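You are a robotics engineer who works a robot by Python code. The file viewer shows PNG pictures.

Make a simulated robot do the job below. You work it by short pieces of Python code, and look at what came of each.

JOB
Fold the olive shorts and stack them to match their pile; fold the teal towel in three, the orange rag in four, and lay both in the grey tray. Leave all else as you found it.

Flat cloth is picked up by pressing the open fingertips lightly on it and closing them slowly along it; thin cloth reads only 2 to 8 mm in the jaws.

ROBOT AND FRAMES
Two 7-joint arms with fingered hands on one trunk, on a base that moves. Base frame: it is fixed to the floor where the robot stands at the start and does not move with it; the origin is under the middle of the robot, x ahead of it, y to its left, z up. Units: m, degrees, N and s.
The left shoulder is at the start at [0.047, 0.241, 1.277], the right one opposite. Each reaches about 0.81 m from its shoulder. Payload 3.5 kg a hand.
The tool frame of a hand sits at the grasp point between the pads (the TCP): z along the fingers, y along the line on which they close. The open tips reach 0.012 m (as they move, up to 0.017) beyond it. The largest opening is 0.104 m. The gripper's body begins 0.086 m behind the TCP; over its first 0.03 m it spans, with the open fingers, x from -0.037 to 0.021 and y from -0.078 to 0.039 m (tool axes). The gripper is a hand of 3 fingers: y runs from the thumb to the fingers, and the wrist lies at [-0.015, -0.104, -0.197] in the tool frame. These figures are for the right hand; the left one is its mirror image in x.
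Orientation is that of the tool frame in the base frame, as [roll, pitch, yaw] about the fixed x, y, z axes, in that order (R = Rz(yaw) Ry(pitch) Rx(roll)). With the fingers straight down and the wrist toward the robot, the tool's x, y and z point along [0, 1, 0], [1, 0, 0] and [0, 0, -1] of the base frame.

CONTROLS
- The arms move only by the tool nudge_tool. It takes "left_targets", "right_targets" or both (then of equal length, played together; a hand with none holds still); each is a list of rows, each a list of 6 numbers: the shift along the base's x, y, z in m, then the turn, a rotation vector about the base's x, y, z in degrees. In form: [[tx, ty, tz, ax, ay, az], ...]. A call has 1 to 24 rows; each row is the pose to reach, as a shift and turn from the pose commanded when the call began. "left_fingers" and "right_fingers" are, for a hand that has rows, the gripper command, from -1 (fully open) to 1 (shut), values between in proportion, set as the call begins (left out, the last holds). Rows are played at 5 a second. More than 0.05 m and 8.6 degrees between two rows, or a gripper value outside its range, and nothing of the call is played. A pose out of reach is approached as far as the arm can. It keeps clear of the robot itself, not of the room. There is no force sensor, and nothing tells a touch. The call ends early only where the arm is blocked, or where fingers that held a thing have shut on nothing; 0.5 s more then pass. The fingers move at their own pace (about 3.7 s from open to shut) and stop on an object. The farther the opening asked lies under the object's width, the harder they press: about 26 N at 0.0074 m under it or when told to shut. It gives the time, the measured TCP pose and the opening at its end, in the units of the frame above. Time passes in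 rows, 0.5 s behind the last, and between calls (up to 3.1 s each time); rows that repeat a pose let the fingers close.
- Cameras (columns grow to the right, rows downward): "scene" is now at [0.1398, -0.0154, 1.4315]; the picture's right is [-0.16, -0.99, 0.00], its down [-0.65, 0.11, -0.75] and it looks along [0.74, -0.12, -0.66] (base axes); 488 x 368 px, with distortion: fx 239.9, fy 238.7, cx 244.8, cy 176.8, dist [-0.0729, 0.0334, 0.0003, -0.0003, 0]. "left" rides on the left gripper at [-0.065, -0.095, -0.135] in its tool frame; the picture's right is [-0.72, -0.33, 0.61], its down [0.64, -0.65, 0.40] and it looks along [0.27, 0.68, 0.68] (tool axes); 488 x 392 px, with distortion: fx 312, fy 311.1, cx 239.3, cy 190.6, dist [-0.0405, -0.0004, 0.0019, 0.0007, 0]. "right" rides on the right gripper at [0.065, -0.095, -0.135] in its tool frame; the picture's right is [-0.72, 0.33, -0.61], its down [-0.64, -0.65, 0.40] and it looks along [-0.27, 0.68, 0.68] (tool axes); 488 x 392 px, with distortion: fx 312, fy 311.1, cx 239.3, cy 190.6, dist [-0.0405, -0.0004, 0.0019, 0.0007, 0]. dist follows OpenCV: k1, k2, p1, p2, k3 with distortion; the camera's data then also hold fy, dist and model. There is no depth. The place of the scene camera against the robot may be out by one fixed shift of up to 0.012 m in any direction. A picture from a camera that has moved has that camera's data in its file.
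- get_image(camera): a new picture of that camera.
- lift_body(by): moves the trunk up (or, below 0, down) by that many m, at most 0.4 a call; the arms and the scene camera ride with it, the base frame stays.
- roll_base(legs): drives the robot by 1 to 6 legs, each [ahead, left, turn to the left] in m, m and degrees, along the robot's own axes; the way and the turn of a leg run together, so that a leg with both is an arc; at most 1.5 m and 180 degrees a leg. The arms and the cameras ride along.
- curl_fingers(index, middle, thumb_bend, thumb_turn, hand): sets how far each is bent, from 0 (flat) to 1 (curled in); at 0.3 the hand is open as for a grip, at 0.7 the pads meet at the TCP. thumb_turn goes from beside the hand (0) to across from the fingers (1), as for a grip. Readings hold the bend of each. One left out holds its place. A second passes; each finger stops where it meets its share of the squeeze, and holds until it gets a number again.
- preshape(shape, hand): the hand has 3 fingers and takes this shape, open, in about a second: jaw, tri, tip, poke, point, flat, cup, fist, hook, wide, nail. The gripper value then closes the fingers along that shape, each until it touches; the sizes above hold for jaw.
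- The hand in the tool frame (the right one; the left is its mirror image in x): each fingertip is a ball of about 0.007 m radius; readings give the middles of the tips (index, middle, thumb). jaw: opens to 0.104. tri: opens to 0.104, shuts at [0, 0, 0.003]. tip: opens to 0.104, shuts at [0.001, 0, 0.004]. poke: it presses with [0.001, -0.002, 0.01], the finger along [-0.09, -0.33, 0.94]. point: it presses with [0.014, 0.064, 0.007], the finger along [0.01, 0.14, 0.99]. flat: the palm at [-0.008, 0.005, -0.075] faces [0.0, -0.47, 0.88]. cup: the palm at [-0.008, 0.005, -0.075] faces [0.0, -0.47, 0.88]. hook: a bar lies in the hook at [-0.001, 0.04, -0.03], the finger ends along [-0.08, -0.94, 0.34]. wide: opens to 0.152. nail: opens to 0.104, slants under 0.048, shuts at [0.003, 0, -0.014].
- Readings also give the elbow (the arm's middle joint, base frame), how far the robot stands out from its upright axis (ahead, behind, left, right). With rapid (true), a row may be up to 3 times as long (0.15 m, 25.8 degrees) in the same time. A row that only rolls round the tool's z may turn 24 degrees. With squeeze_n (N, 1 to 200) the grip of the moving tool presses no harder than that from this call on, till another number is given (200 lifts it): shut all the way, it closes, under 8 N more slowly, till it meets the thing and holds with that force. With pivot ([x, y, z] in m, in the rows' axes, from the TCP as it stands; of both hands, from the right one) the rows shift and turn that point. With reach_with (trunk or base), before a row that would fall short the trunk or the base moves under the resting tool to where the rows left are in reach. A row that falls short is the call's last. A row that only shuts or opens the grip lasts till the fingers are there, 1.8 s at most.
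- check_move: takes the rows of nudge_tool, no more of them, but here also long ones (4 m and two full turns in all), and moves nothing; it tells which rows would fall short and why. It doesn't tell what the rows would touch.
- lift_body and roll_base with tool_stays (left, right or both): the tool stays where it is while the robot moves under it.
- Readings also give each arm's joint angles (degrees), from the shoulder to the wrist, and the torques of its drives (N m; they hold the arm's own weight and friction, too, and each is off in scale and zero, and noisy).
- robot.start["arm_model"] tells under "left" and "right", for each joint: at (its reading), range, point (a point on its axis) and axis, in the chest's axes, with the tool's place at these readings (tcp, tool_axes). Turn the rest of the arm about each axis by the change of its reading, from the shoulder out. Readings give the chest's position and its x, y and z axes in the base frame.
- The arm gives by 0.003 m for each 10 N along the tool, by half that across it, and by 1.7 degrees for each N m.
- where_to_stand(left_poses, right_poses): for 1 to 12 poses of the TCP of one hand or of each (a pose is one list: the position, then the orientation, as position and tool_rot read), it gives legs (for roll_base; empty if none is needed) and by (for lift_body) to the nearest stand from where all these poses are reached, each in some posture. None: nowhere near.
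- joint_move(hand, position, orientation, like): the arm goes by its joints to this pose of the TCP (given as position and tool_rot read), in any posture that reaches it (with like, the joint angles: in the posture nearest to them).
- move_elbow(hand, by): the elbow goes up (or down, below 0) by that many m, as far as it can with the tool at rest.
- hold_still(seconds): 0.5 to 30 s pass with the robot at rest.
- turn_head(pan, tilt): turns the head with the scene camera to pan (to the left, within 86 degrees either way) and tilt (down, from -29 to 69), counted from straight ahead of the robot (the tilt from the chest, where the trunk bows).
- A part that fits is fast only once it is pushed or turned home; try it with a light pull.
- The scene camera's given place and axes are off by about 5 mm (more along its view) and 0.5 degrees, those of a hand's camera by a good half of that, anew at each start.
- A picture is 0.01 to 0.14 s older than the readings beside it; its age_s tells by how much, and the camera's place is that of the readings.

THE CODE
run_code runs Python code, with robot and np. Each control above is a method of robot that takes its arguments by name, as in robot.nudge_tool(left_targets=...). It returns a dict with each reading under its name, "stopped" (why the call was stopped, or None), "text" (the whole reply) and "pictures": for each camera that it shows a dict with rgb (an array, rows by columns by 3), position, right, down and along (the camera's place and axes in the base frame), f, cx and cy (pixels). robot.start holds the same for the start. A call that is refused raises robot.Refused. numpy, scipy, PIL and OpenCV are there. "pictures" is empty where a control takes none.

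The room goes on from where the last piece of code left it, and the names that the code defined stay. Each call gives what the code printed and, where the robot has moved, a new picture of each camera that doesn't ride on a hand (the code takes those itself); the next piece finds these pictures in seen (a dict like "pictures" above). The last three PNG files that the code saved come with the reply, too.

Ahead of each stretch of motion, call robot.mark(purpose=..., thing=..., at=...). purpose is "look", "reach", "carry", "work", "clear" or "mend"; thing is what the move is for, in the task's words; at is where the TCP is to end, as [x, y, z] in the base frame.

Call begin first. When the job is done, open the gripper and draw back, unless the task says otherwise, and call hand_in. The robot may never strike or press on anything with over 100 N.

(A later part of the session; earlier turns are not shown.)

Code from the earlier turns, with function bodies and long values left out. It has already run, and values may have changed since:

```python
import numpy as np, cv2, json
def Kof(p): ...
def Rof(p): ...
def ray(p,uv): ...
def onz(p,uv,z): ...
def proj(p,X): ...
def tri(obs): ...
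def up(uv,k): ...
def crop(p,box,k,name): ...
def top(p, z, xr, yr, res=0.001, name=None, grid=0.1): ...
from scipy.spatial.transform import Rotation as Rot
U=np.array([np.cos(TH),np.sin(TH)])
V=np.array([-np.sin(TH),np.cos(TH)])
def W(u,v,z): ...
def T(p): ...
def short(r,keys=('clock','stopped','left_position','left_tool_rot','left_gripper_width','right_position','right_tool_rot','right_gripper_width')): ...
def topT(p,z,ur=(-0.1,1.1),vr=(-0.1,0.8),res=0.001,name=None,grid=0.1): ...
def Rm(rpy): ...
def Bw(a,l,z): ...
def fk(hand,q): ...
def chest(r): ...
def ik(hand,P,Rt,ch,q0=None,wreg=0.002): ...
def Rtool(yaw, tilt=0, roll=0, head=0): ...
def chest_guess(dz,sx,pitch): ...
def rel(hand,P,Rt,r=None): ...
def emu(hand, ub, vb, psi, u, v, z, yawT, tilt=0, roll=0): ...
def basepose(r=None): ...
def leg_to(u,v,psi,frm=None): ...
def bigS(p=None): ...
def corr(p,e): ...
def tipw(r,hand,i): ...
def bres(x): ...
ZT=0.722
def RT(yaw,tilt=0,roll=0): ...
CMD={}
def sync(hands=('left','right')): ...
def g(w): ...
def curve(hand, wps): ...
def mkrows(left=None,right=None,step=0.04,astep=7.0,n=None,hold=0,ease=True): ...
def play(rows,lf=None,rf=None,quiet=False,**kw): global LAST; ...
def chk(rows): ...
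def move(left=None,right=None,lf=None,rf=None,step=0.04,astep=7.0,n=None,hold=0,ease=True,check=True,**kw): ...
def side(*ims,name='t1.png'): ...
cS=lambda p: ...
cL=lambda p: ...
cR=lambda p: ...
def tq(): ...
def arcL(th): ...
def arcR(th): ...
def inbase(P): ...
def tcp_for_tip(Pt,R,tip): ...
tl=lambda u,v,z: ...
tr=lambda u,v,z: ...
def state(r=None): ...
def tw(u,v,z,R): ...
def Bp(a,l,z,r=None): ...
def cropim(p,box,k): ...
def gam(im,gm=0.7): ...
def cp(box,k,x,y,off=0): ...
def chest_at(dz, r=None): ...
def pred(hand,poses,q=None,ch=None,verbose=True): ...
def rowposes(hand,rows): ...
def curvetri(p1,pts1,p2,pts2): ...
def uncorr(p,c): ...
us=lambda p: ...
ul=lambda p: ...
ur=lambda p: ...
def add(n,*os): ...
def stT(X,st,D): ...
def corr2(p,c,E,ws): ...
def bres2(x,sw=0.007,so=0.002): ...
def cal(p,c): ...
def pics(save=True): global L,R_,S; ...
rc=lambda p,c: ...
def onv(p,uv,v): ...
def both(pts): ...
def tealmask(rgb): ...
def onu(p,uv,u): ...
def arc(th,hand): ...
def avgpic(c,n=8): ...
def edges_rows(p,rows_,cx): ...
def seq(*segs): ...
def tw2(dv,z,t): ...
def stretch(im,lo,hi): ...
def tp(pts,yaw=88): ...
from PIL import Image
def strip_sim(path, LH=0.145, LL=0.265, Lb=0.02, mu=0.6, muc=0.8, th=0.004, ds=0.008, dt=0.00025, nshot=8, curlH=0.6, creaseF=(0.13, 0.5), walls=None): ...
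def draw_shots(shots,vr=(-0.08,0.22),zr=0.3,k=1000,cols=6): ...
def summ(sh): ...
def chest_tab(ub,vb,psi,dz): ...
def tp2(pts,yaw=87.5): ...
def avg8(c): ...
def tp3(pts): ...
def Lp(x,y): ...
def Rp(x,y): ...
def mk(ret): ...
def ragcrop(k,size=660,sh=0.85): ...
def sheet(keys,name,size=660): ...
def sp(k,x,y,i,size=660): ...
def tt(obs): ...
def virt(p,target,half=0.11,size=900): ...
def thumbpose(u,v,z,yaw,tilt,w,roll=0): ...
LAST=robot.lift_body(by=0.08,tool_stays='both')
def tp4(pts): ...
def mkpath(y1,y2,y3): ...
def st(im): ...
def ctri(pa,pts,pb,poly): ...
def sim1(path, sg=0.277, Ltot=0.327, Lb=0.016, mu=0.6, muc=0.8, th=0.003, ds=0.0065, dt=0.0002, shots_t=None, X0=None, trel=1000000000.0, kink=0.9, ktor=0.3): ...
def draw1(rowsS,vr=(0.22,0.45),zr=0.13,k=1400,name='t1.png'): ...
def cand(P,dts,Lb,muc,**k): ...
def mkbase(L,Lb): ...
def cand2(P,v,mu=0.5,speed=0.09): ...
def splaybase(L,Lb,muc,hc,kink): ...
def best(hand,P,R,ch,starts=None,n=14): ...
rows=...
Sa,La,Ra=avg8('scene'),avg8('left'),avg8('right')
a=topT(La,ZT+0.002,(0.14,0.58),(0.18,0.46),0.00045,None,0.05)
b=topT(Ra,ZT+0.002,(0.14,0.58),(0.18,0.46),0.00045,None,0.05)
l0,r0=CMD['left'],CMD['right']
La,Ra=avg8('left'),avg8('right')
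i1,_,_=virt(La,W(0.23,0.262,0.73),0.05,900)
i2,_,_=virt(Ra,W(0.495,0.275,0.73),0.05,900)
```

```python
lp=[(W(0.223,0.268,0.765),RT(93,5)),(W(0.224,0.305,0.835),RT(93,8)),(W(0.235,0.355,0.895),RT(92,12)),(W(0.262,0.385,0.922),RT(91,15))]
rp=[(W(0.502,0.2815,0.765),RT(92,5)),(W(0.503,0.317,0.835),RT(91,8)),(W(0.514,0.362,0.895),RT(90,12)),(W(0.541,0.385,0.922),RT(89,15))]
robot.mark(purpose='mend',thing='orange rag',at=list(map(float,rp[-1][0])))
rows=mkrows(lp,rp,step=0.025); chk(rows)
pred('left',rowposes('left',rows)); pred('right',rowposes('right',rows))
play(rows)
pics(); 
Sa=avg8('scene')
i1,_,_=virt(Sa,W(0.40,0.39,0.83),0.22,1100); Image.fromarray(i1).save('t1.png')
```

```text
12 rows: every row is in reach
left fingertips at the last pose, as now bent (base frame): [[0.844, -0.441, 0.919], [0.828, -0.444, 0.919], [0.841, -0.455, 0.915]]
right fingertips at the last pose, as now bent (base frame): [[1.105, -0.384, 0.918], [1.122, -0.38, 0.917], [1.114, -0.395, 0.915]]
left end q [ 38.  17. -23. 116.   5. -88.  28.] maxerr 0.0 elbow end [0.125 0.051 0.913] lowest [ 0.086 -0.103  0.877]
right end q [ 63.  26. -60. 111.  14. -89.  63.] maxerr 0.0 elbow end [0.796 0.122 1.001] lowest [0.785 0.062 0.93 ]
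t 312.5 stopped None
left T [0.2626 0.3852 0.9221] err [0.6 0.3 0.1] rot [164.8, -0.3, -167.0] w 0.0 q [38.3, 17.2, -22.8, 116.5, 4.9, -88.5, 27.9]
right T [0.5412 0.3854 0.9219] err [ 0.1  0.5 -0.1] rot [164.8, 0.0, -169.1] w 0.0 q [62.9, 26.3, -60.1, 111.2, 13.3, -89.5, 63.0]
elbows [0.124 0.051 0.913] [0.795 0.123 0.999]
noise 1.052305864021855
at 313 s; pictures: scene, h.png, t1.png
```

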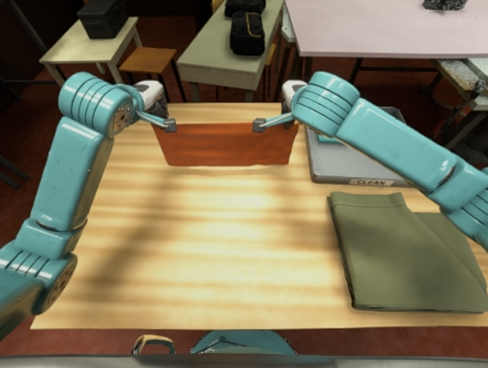

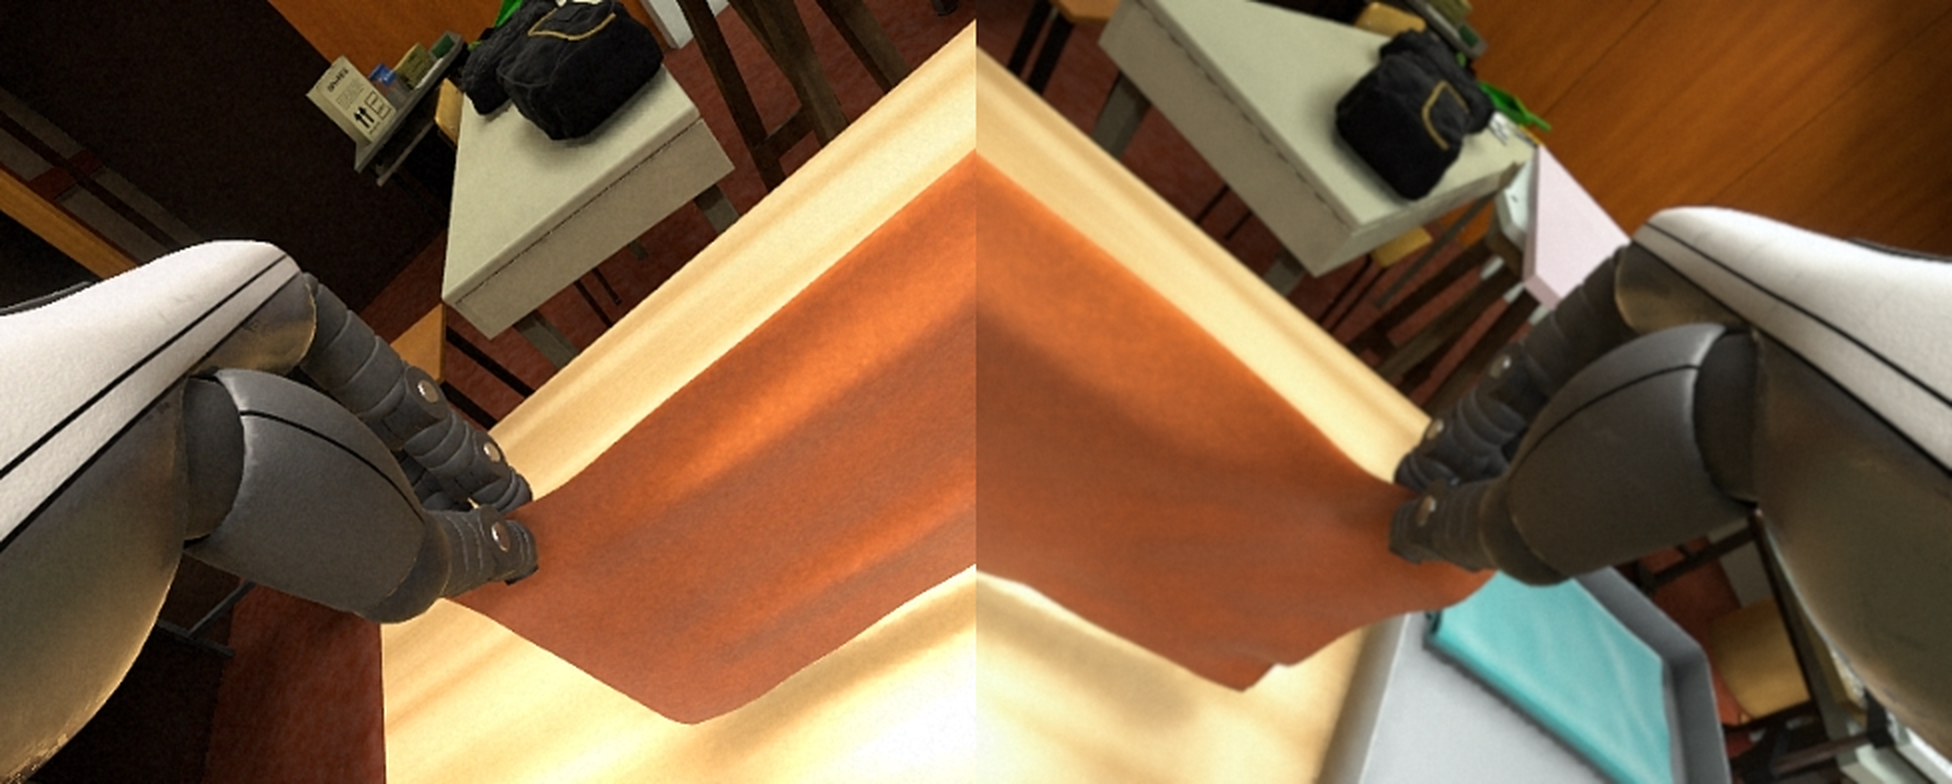

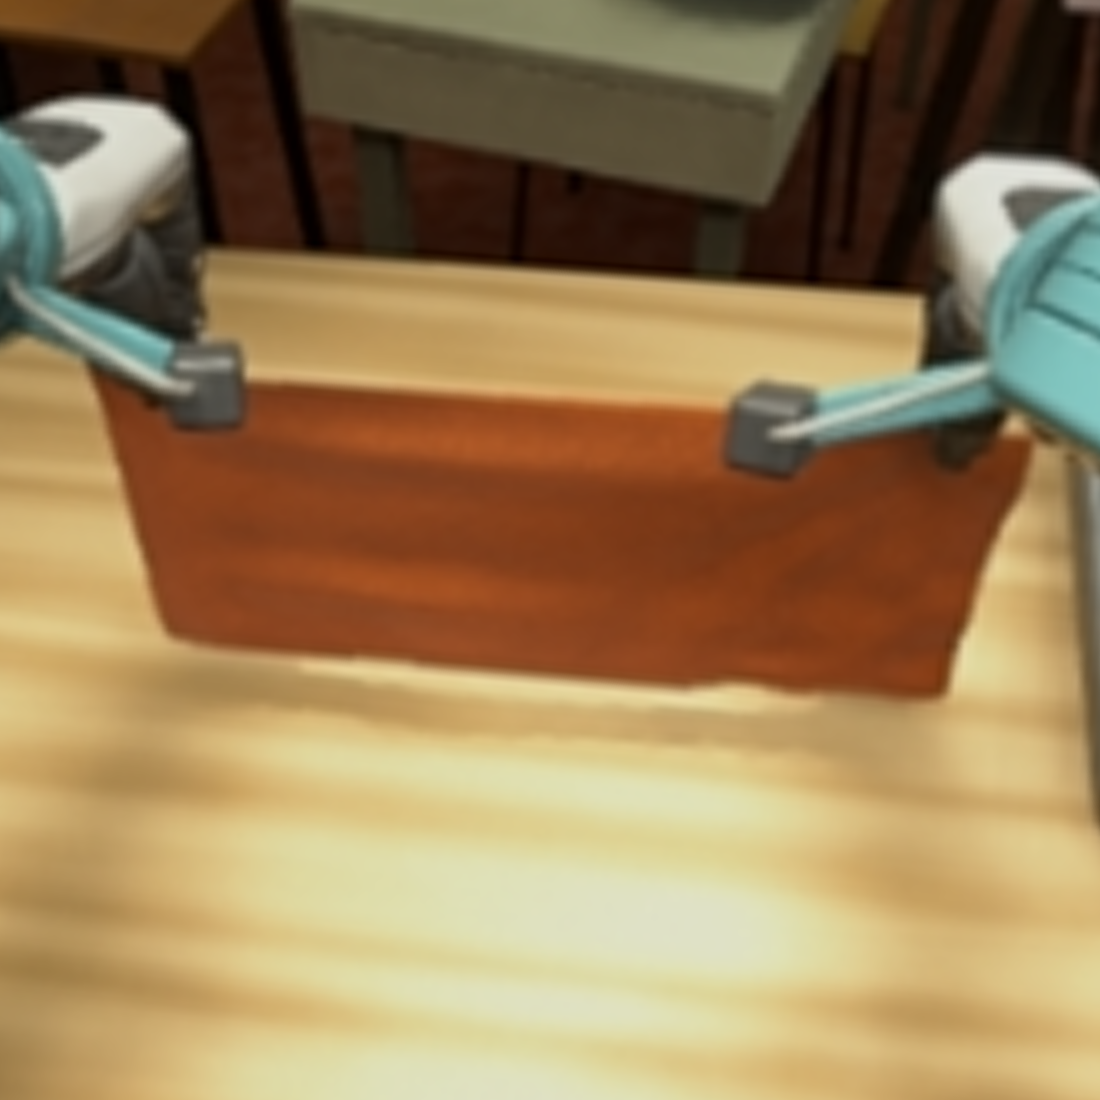

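```python
La,Ra=avg8('left'),avg8('right')
_,bkS,_=virt(Sa,W(0.40,0.39,0.83),0.22,1100)
print('L corner',tt([(Sa,bkS(166,637)),(La,up((692,724),2))]))
print('R corner',tt([(Sa,bkS(945,697)),(Ra,up((1243-976,691),2))]))
for v in (0.39,0.40,0.41,0.42): print(v,T(onv(Ra,up((1291-976,666),2),v)).round(3))
i1,_,_=virt(La,W(0.25,0.39,0.78),0.09,900); i2,_,_=virt(Ra,W(0.55,0.39,0.78),0.09,900)
side(i1,i2,name='t3.png')
```

```text
noise 4.400727331581184
noise 2.169793882692212
L corner (array([0.2292, 0.3884, 0.7524]), [0.0009, 0.0009])
R corner (array([0.5744, 0.4032, 0.7443]), [0.0023, 0.0023])
0.39 [0.174 1.258 0.807]
0.4 [0.183 1.266 0.79 ]
0.41 [0.192 1.274 0.773]
0.42 [0.202 1.282 0.756]
at 313 s; pictures: t3.png
```

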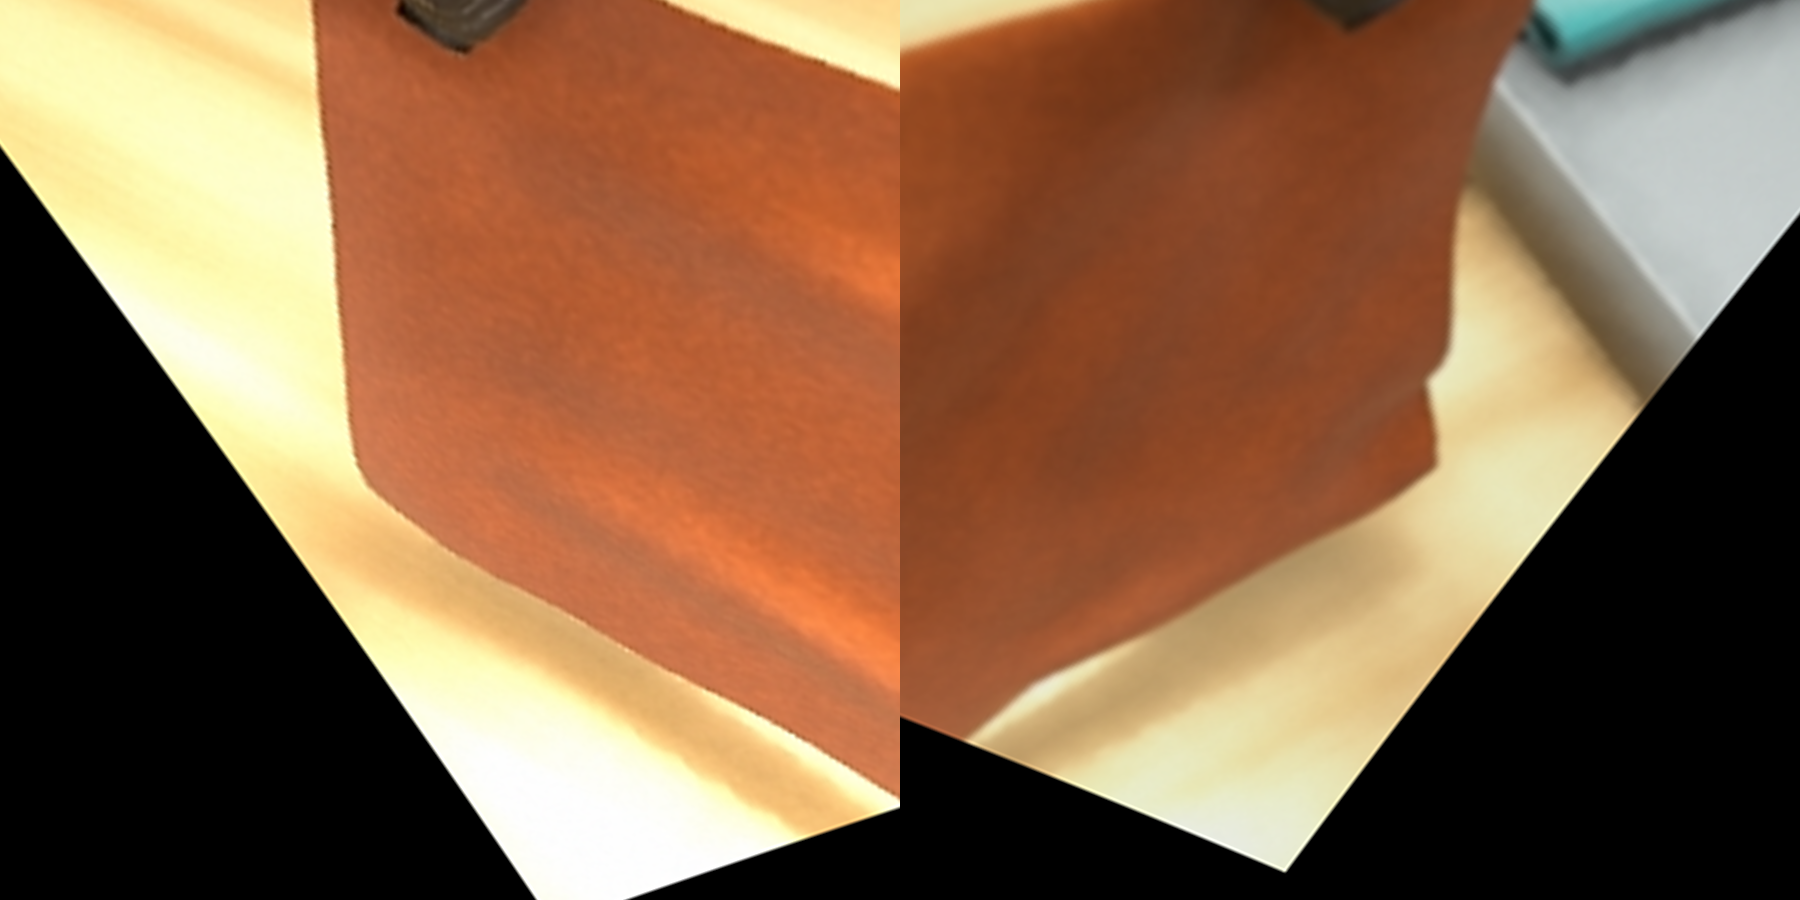

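```python
pth=[(0.364,0.176),(0.285,0.120),(0.243,0.072),(0.222,0.040),(0.209,0.017)]
lp=[(W(0.262,v,ZT+h),RT(91,15)) for v,h in pth]; rp=[(W(0.541,v,ZT+h),RT(89,15)) for v,h in pth]
rows=mkrows(lp,rp,step=0.02); t=chk(rows)
a=pred('left',rowposes('left',rows)); b=pred('right',rowposes('right',rows))
if 'every row' in t and min(o[2][2] for o in a)>0.83 and min(o[2][2] for o in b)>0.865:
    robot.mark(purpose='mend',thing='orange rag',at=list(map(float,rp[-1][0])))
    play(rows); pics()
    Sa,La,Ra=avg8('scene'),avg8('left'),avg8('right')
    topT(Sa,ZT+0.002,(0.1,0.65),(0.12,0.47),0.0005,'t1.png',0.05)
    a=topT(La,ZT+0.002,(0.18,0.62),(0.16,0.44),0.00045,None,0.05)
    b=topT(Ra,ZT+0.002,(0.18,0.62),(0.16,0.44),0.00045,None,0.05)
    side(a,b,name='t2.png')
```

```text
16 rows: every row is in reach
left fingertips at the last pose, as now bent (base frame): [[0.882, -0.613, 0.736], [0.865, -0.616, 0.736], [0.878, -0.627, 0.732]]
right fingertips at the last pose, as now bent (base frame): [[1.142, -0.556, 0.735], [1.159, -0.552, 0.734], [1.151, -0.567, 0.732]]
left end q [ -7.  26. -28. 128. -21. -60.  45.] maxerr 0.0 elbow end [ 0.084 -0.168  0.883] lowest [ 0.093 -0.083  0.875]
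right end q [ 35.  34. -81. 122. -22. -86.  84.] maxerr 0.0 elbow end [0.828 0.005 0.917] lowest [0.828 0.005 0.917]
t 316.6 stopped None
left T [0.262  0.209  0.7396] err [-0.  -0.   0.6] rot [164.8, -0.2, -167.0] w 0.0 q [-7.2, 26.0, -28.4, 127.6, -21.6, -59.6, 45.6]
right T [0.5411 0.2093 0.7387] err [ 0.1  0.3 -0.3] rot [165.1, 0.0, -169.1] w 0.0 q [35.3, 33.7, -81.3, 121.9, -21.3, -86.5, 84.8]
elbows [ 0.083 -0.168  0.884] [0.828 0.007 0.918]
noise 1.0507248920677483
noise 5.390402566250747
noise 1.7417080411440988
at 317 s; pictures: scene, h.png, t1.png, t2.png
```

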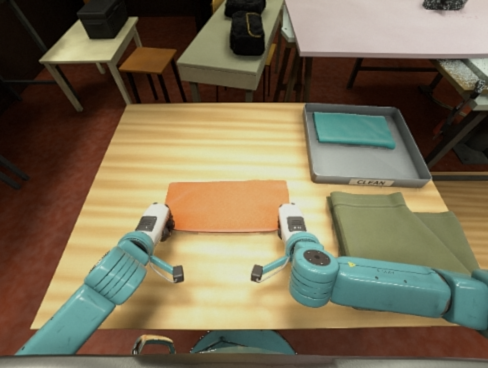

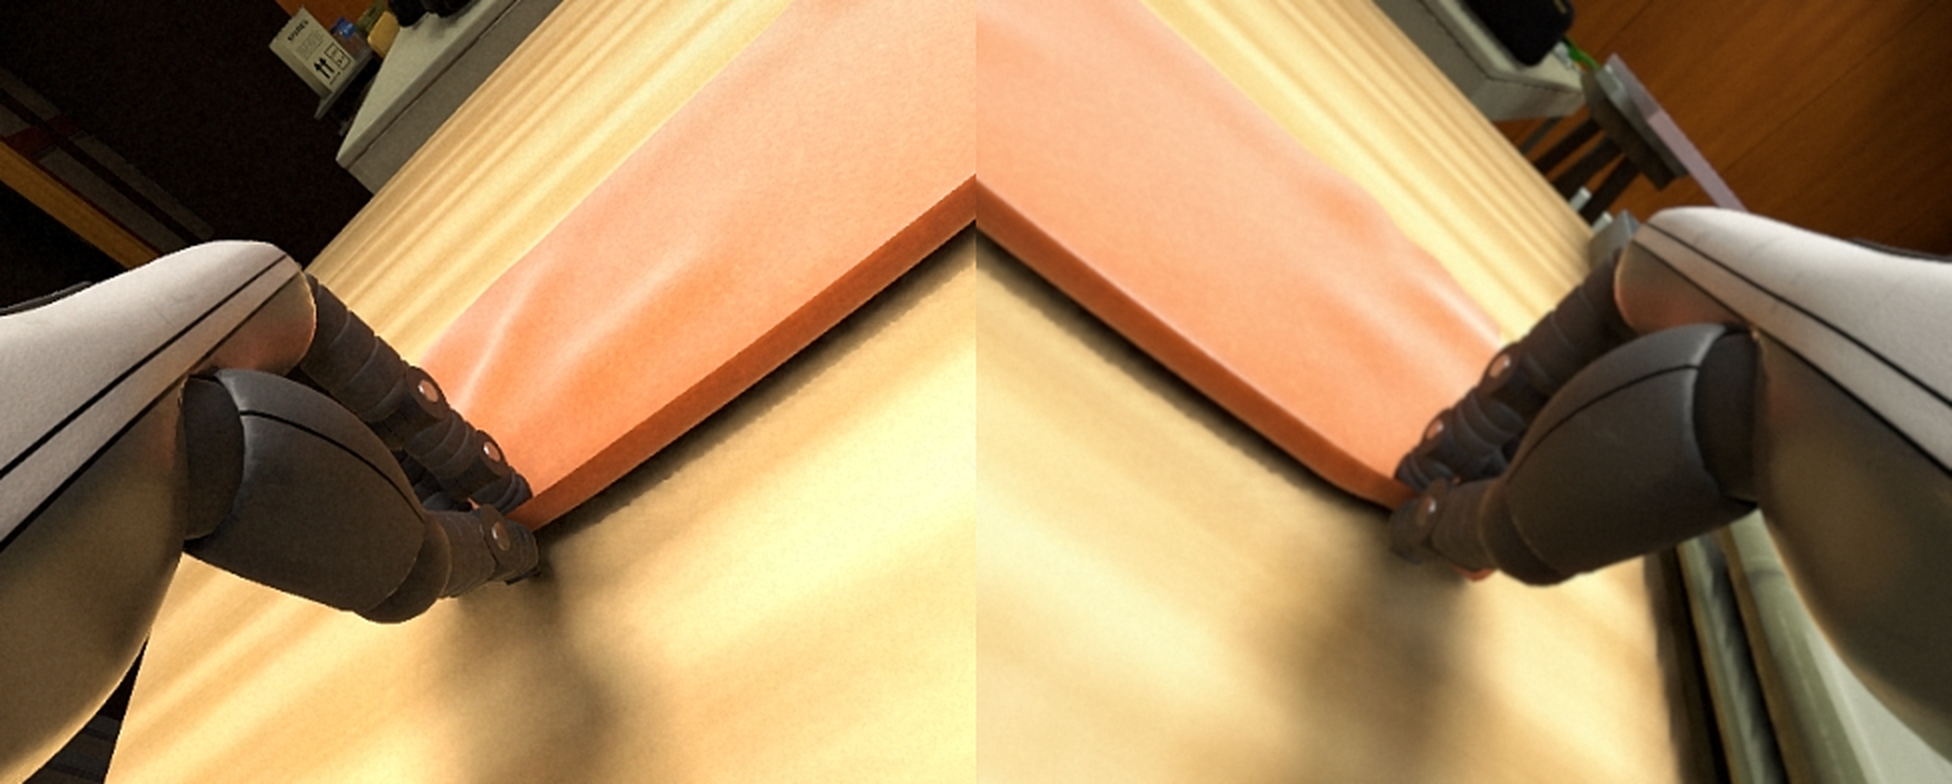

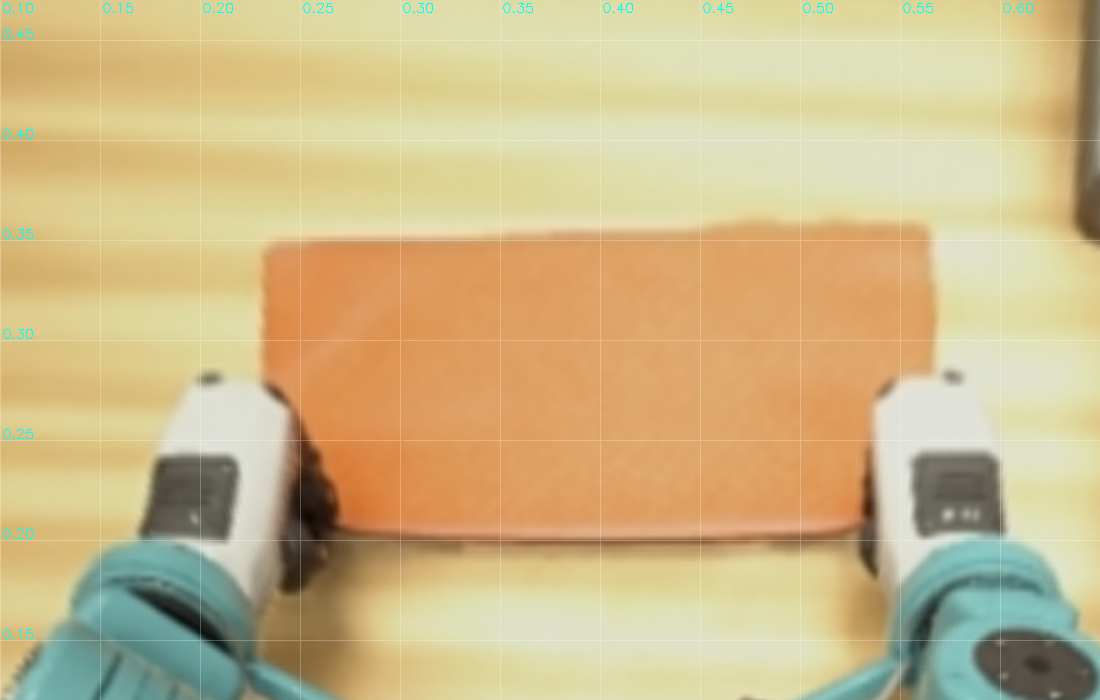

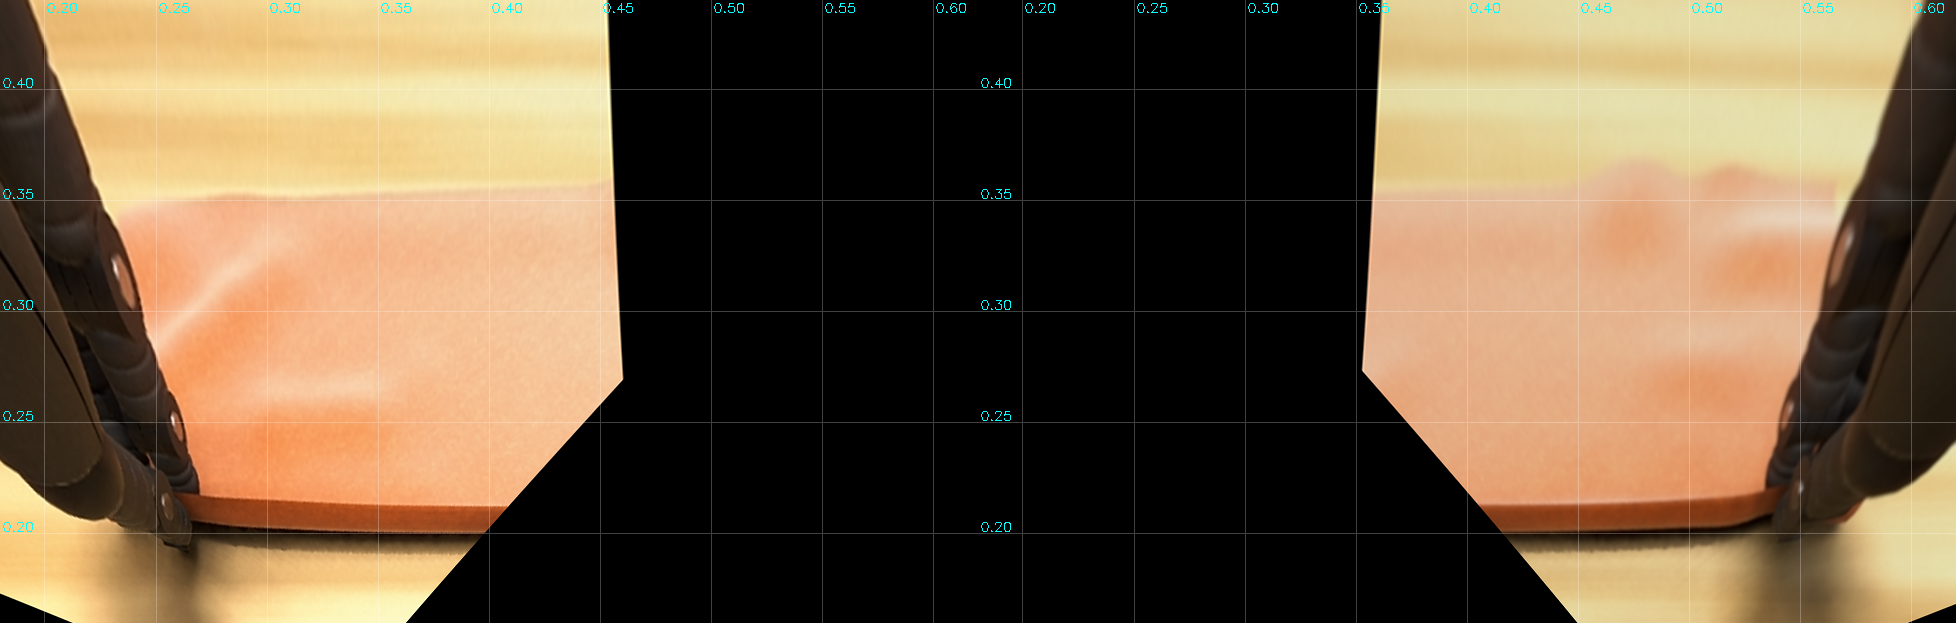

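```python
def enh(im,lo=None,hi=None,ch=None):
    x=im.astype(float); 
    gy=x[...,1] if ch is None else x[...,ch]
    lo=np.percentile(gy,3) if lo is None else lo; hi=np.percentile(gy,97) if hi is None else hi
    return np.repeat(np.clip((gy-lo)/(hi-lo)*255,0,255).astype(np.uint8)[...,None],3,2)
im=topT(Sa,ZT+0.002,(0.2,0.6),(0.18,0.39),0.00025,None,None)
Image.fromarray(np.vstack([im,enh(im,125,175)])).save('t1.png')
i1,_,_=virt(La,W(0.27,0.325,0.724),0.06,900); i2,_,_=virt(Ra,W(0.52,0.335,0.724),0.06,900)
Image.fromarray(np.vstack([np.hstack([i1,i2])[200:700],np.hstack([enh(i1,120,220),enh(i2,140,210)])[200:700]])).save('t2.png')
```

```text
at 317 s; pictures: t1.png, t2.png
```

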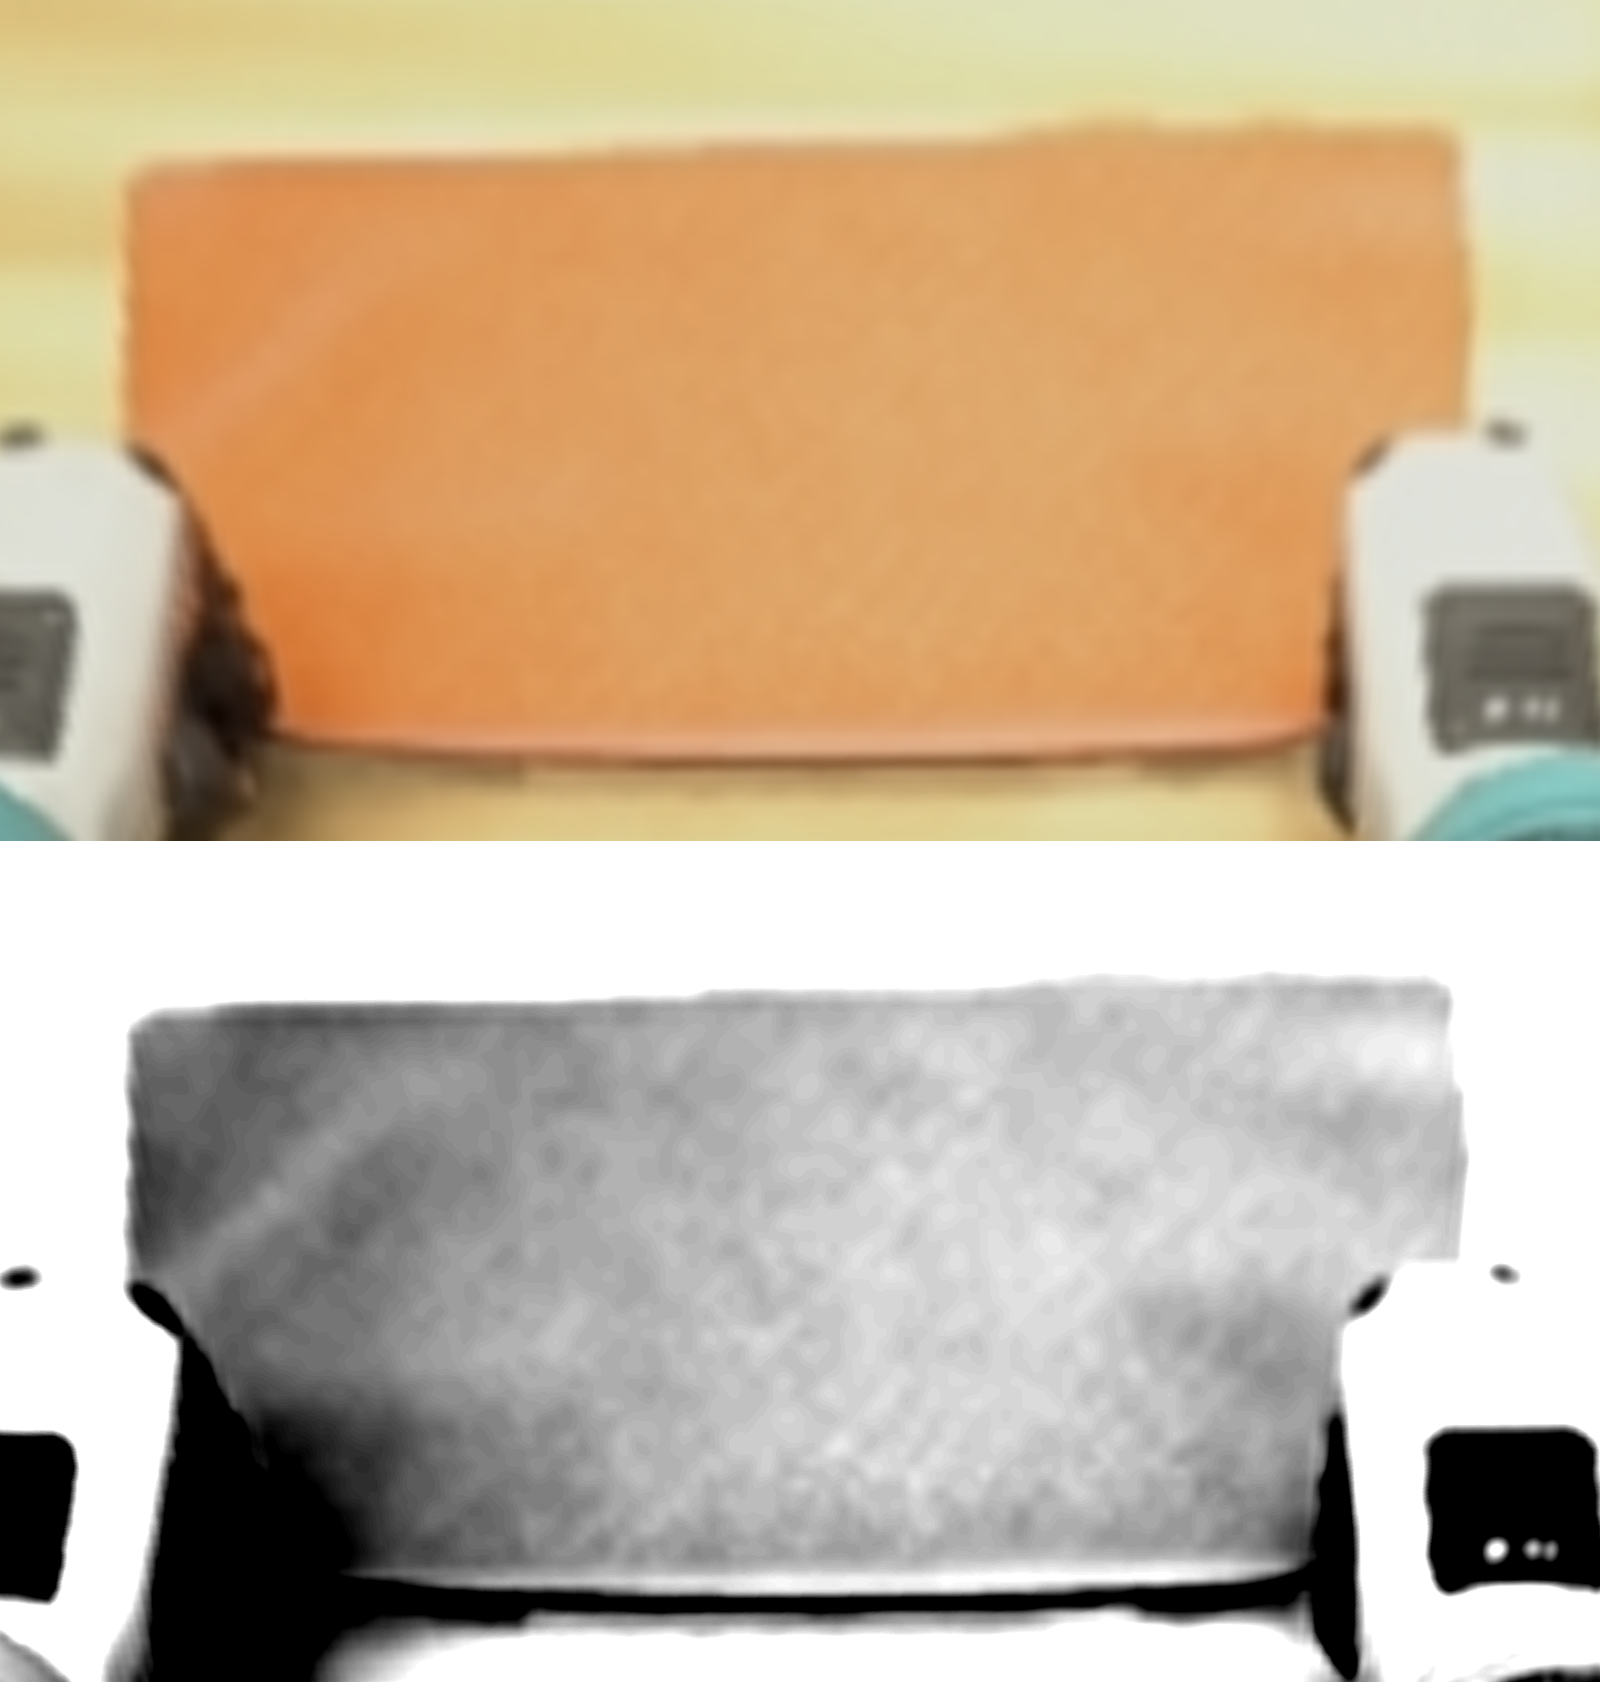

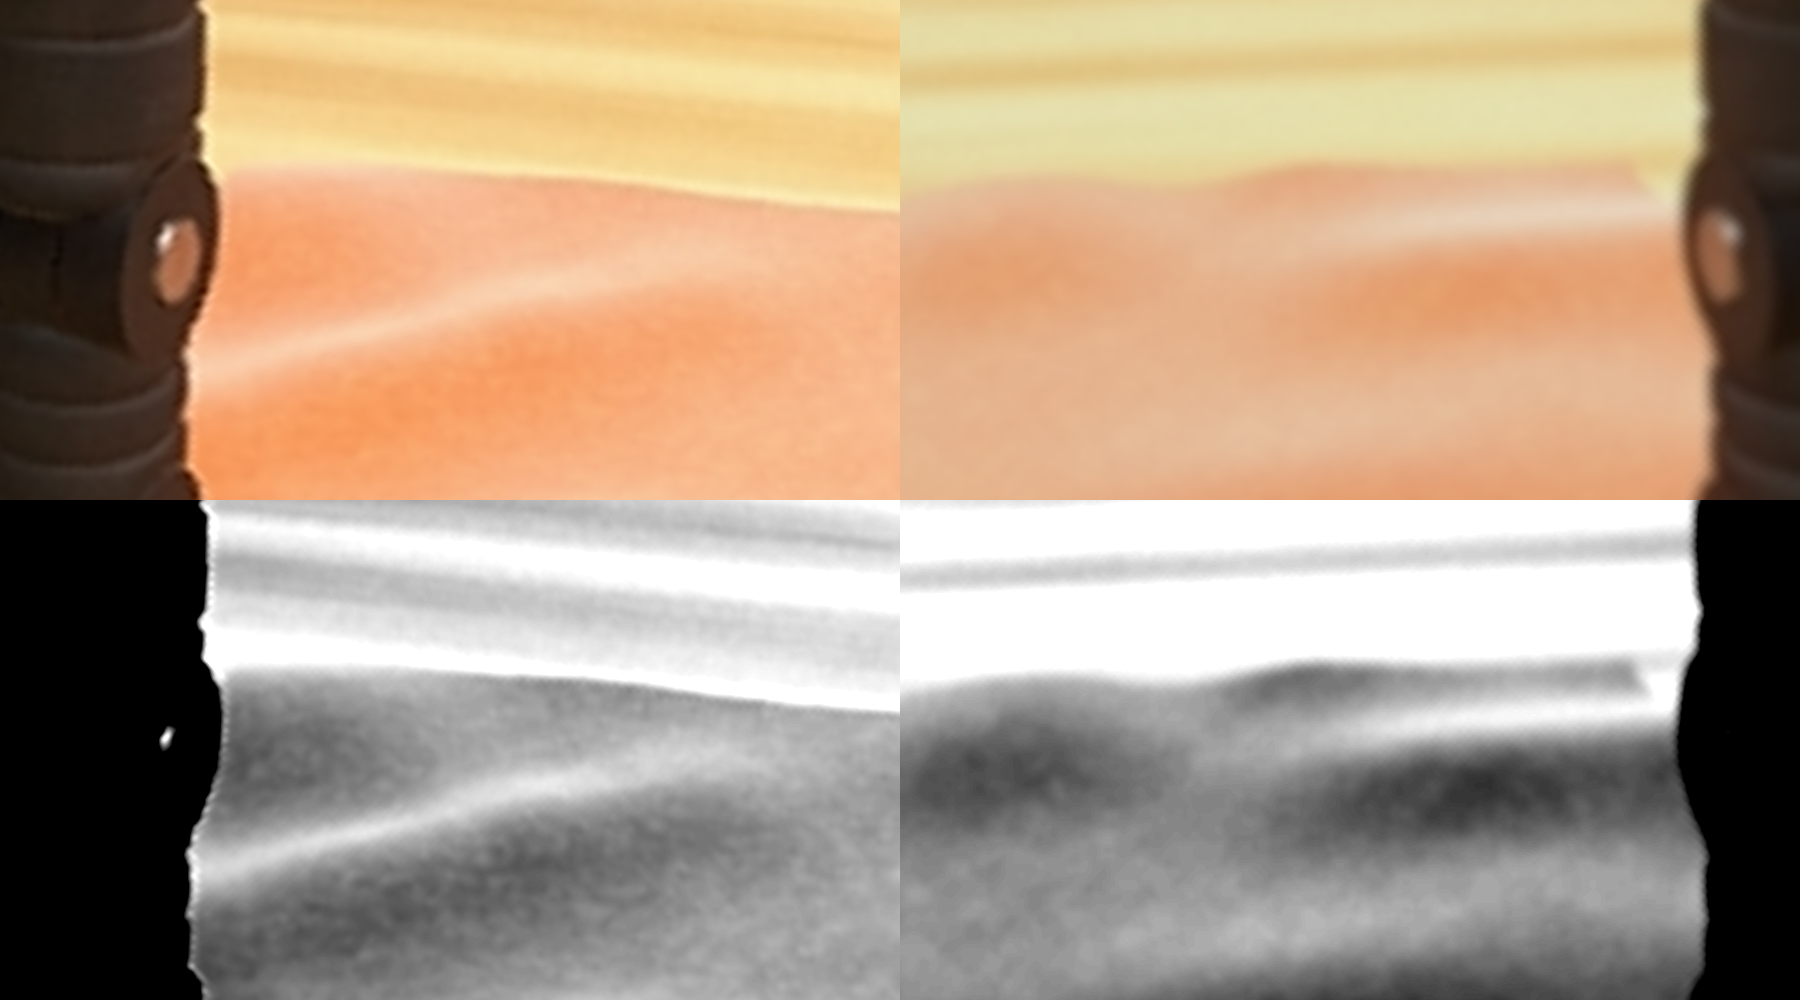

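```python
l0,r0=CMD['left'],CMD['right']
rows=seq(dict(left=[(l0[0]+[0,0,0.003],l0[1])],right=[(r0[0]+[0,0,0.003],r0[1])],n=4,ease=False),
         dict(left=[(W(0.265,0.208,ZT+0.05),RT(84,12)),(W(0.33,0.215,ZT+0.075),RT(45,5)),(W(0.400,0.229,ZT+0.04),RT(0,0))],
              right=[(W(0.539,0.212,ZT+0.05),RT(96,12)),(W(0.48,0.285,ZT+0.075),RT(135,5)),(W(0.400,0.326,ZT+0.04),RT(180,0))],step=0.03,astep=7.5))
t=chk(rows); a=pred('left',rowposes('left',rows)); b=pred('right',rowposes('right',rows))
print([o[0].tolist() for o in a[::4]]); print([o[0].tolist() for o in b[::4]])
```

```text
19 rows: every row is in reach
left fingertips at the last pose, as now bent (base frame): [[1.009, -0.573, 0.758], [1.007, -0.557, 0.758], [0.995, -0.569, 0.758]]
right fingertips at the last pose, as now bent (base frame): [[0.985, -0.479, 0.758], [0.982, -0.462, 0.757], [0.997, -0.469, 0.758]]
left end q [ 44.  27. -53. 100.  66. -70. -40.] maxerr 0.0 elbow end [0.088 0.058 0.934] lowest [ 0.083 -0.168  0.884]
right end q [ 72.  10. -83.  63.  92. -52. -48.] maxerr 0.0 elbow end [0.707 0.158 1.02 ] lowest [0.828 0.006 0.918]
[[-7.0, 26.0, -28.0, 128.0, -21.0, -60.0, 46.0], [-5.0, 29.0, -28.0, 132.0, -14.0, -64.0, 42.0], [11.0, 39.0, -33.0, 134.0, 17.0, -66.0, 23.0], [28.0, 38.0, -42.0, 123.0, 43.0, -65.0, -1.0], [41.0, 30.0, -51.0, 106.0, 62.0, -69.0, -31.0]]
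[[35.0, 34.0, -81.0, 122.0, -21.0, -86.0, 85.0], [38.0, 36.0, -80.0, 126.0, -16.0, -86.0, 81.0], [55.0, 39.0, -79.0, 122.0, 14.0, -65.0, 58.0], [70.0, 32.0, -85.0, 102.0, 49.0, -46.0, 21.0], [73.0, 16.0, -84.0, 74.0, 85.0, -47.0, -33.0]]
at 317 s; pictures: scene
```

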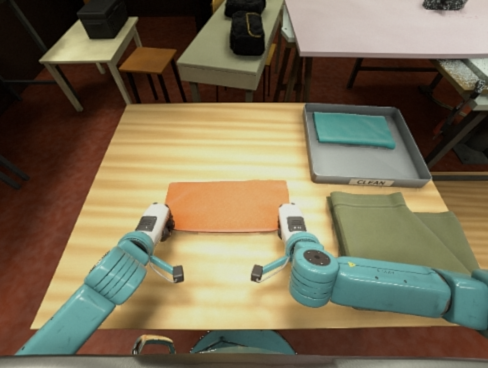

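```python
Uv=np.array([U[0],U[1],0.]); Vv3=np.array([V[0],V[1],0.])
def lean(R,a): return Rot.from_rotvec(Uv*np.radians(a)).as_matrix()@R   # a>0: fingers point away from the robot
print((lean(RT(0),15)[:,2]@Vv3))
qa,qb=a[-1][0],b[-1][0]
for ub,vb,dz,le in ((0.70,-0.194,-0.2,15),(0.70,-0.194,-0.25,10),(0.72,-0.194,-0.12,25),(0.72,-0.17,-0.2,10),(0.68,-0.17,-0.2,12),(0.72,-0.194,-0.2,20)):
    ch=chest_tab(ub,vb,90,dz); print(ub,vb,dz,le)
    for h,q,v,y in (('left',qa,0.385,0),('right',qb,0.482,180)):
        ps=[(W(u,v,z),lean(RT(y),le)) for u,z in ((0.68,0.96),(0.69,0.90),(0.77,0.84),(0.82,0.78),(0.85,0.742))]
        o=pred(h,[ps[0]]*3+ps,q=q,ch=ch,verbose=False)[3:]; print('  ',h,[x[1] for x in o],[x[2][2] for x in o],o[0][0],o[-1][0])
```

```text
0.2588190451025207
0.7 -0.194 -0.2 15
   left [0.0, 0.0, 0.0, 0.0, 0.0] [np.float64(1.003), np.float64(0.969), np.float64(0.952), np.float64(0.939), np.float64(0.939)] [ 85.  14. -45.  82.  74. -88. -39.] [ 72. -12. -58.  48.  59. -57. -50.]
   right [0.0, 0.0, 0.0, 0.0, 0.0] [np.float64(1.104), np.float64(1.066), np.float64(1.027), np.float64(0.997), np.float64(0.981)] [107.  -3. -71.  27. 101. -72. -67.] [ 83.  19. -69.  38. 103. -62. -89.]
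0.7 -0.194 -0.25 10
   left [0.0, 0.0, 0.0, 0.0, 0.0] [np.float64(0.98), np.float64(0.942), np.float64(0.92), np.float64(0.902), np.float64(0.895)] [ 95.  13. -42.  84.  80. -95. -31.] [ 79.  -8. -59.  62.  61. -67. -38.]
   right [0.0, 0.0, 0.0, 0.0, 0.0] [np.float64(1.076), np.float64(1.036), np.float64(0.996), np.float64(0.964), np.float64(0.947)] [116.  -0. -69.  35. 103. -79. -57.] [ 90.  27. -70.  56. 102. -67. -73.]
0.72 -0.194 -0.12 25
   left [0.0, 0.0, 0.0, 0.0, 0.0] [np.float64(1.032), np.float64(1.004), np.float64(0.987), np.float64(0.979), np.float64(0.986)] [ 69.  21. -48.  90.  66. -74. -47.] [ 60. -12. -59.  41.  54. -41. -62.]
   right [0.0, 0.0, 0.0, 0.0, 0.001] [np.float64(1.131), np.float64(1.099), np.float64(1.063), np.float64(1.037), np.float64(1.036)] [ 92.  -0. -75.  39.  94. -55. -66.] [  73.    5.  -63.   12.  107.  -51. -116.]
0.72 -0.17 -0.2 10
   left [0.0, 0.0, 0.0, 0.0, 0.0] [np.float64(0.999), np.float64(0.965), np.float64(0.945), np.float64(0.929), np.float64(0.926)] [ 84.  17. -43.  86.  79. -92. -36.] [ 70.  -7. -58.  57.  61. -63. -45.]
   right [0.0, 0.0, 0.0, 0.0, 0.0] [np.float64(1.105), np.float64(1.067), np.float64(1.027), np.float64(0.996), np.float64(0.979)] [107.  -5. -71.  28. 102. -75. -62.] [ 82.  19. -71.  44. 102. -64. -81.]
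0.68 -0.17 -0.2 12
   left [0.0, 0.0, 0.0, 0.0, 0.0] [np.float64(1.001), np.float64(0.967), np.float64(0.95), np.float64(0.939), np.float64(0.939)] [ 85.  12. -45.  85.  75. -89. -34.] [ 72. -14. -60.  49.  59. -59. -46.]
   right [0.0, 0.0, 0.0, 0.0, 0.0] [np.float64(1.093), np.float64(1.058), np.float64(1.022), np.float64(0.993), np.float64(0.978)] [105.   6. -71.  44. 101. -73. -58.] [ 81.  25. -70.  47. 103. -64. -84.]
0.72 -0.194 -0.2 20
   left [0.0, 0.0, 0.0, 0.0, 0.0] [np.float64(0.994), np.float64(0.96), np.float64(0.94), np.float64(0.923), np.float64(0.918)] [ 83.  18. -44.  89.  73. -86. -40.] [ 69.  -6. -60.  60.  53. -57. -46.]
   right [0.0, 0.0, 0.0, 0.0, 0.0] [np.float64(1.096), np.float64(1.06), np.float64(1.021), np.float64(0.991), np.float64(0.974)] [105.  -1. -73.  38.  97. -66. -61.] [ 81.  22. -72.  49. 100. -54. -84.]
at 317 s; pictures: none, as the robot has not moved
```

```python
robot.mark(purpose='reach',thing='orange rag',at=list(map(float,W(0.400,0.326,0.732))))
play(rows,lf=g(0.03),rf=g(0.03)); pics()
Sa,La,Ra=avg8('scene'),avg8('left'),avg8('right')
topT(Sa,ZT+0.002,(0.15,0.65),(0.12,0.42),0.0004,'t1.png',0.05)
a=topT(La,ZT+0.002,(0.2,0.6),(0.16,0.40),0.00042,None,0.05)
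b=topT(Ra,ZT+0.002,(0.2,0.6),(0.16,0.40),0.00042,None,0.05)
side(b,a,name='t2.png')
print(LAST['left_fingertips'],LAST['right_fingertips'])
```

```text
t 321.7 stopped None
left T [0.4002 0.2288 0.7624] err [ 0.2 -0.2  0.4] rot [179.9, -0.2, 102.1] w 0.0322 q [44.9, 27.7, -55.1, 100.1, 66.9, -68.7, -39.2]
right T [0.4    0.3261 0.7619] err [-0.1  0.1 -0.1] rot [-180.0, 0.0, -77.8] w 0.0314 q [74.2, 9.9, -86.3, 62.5, 95.3, -49.9, -48.4]
elbows [0.083 0.062 0.939] [0.708 0.161 1.028]
noise 1.0522699064044647
noise 3.2826388139712255
noise 4.352341758918134
[[-0.0061, 0.0231, 0.0037], [0.0105, 0.0225, 0.0042], [0.0, -0.0232, 0.0027]] [[0.0067, 0.0222, 0.0039], [-0.0111, 0.0213, 0.0039], [0.0004, -0.0229, 0.0032]]
at 322 s; pictures: scene, h.png, t1.png, t2.png
```

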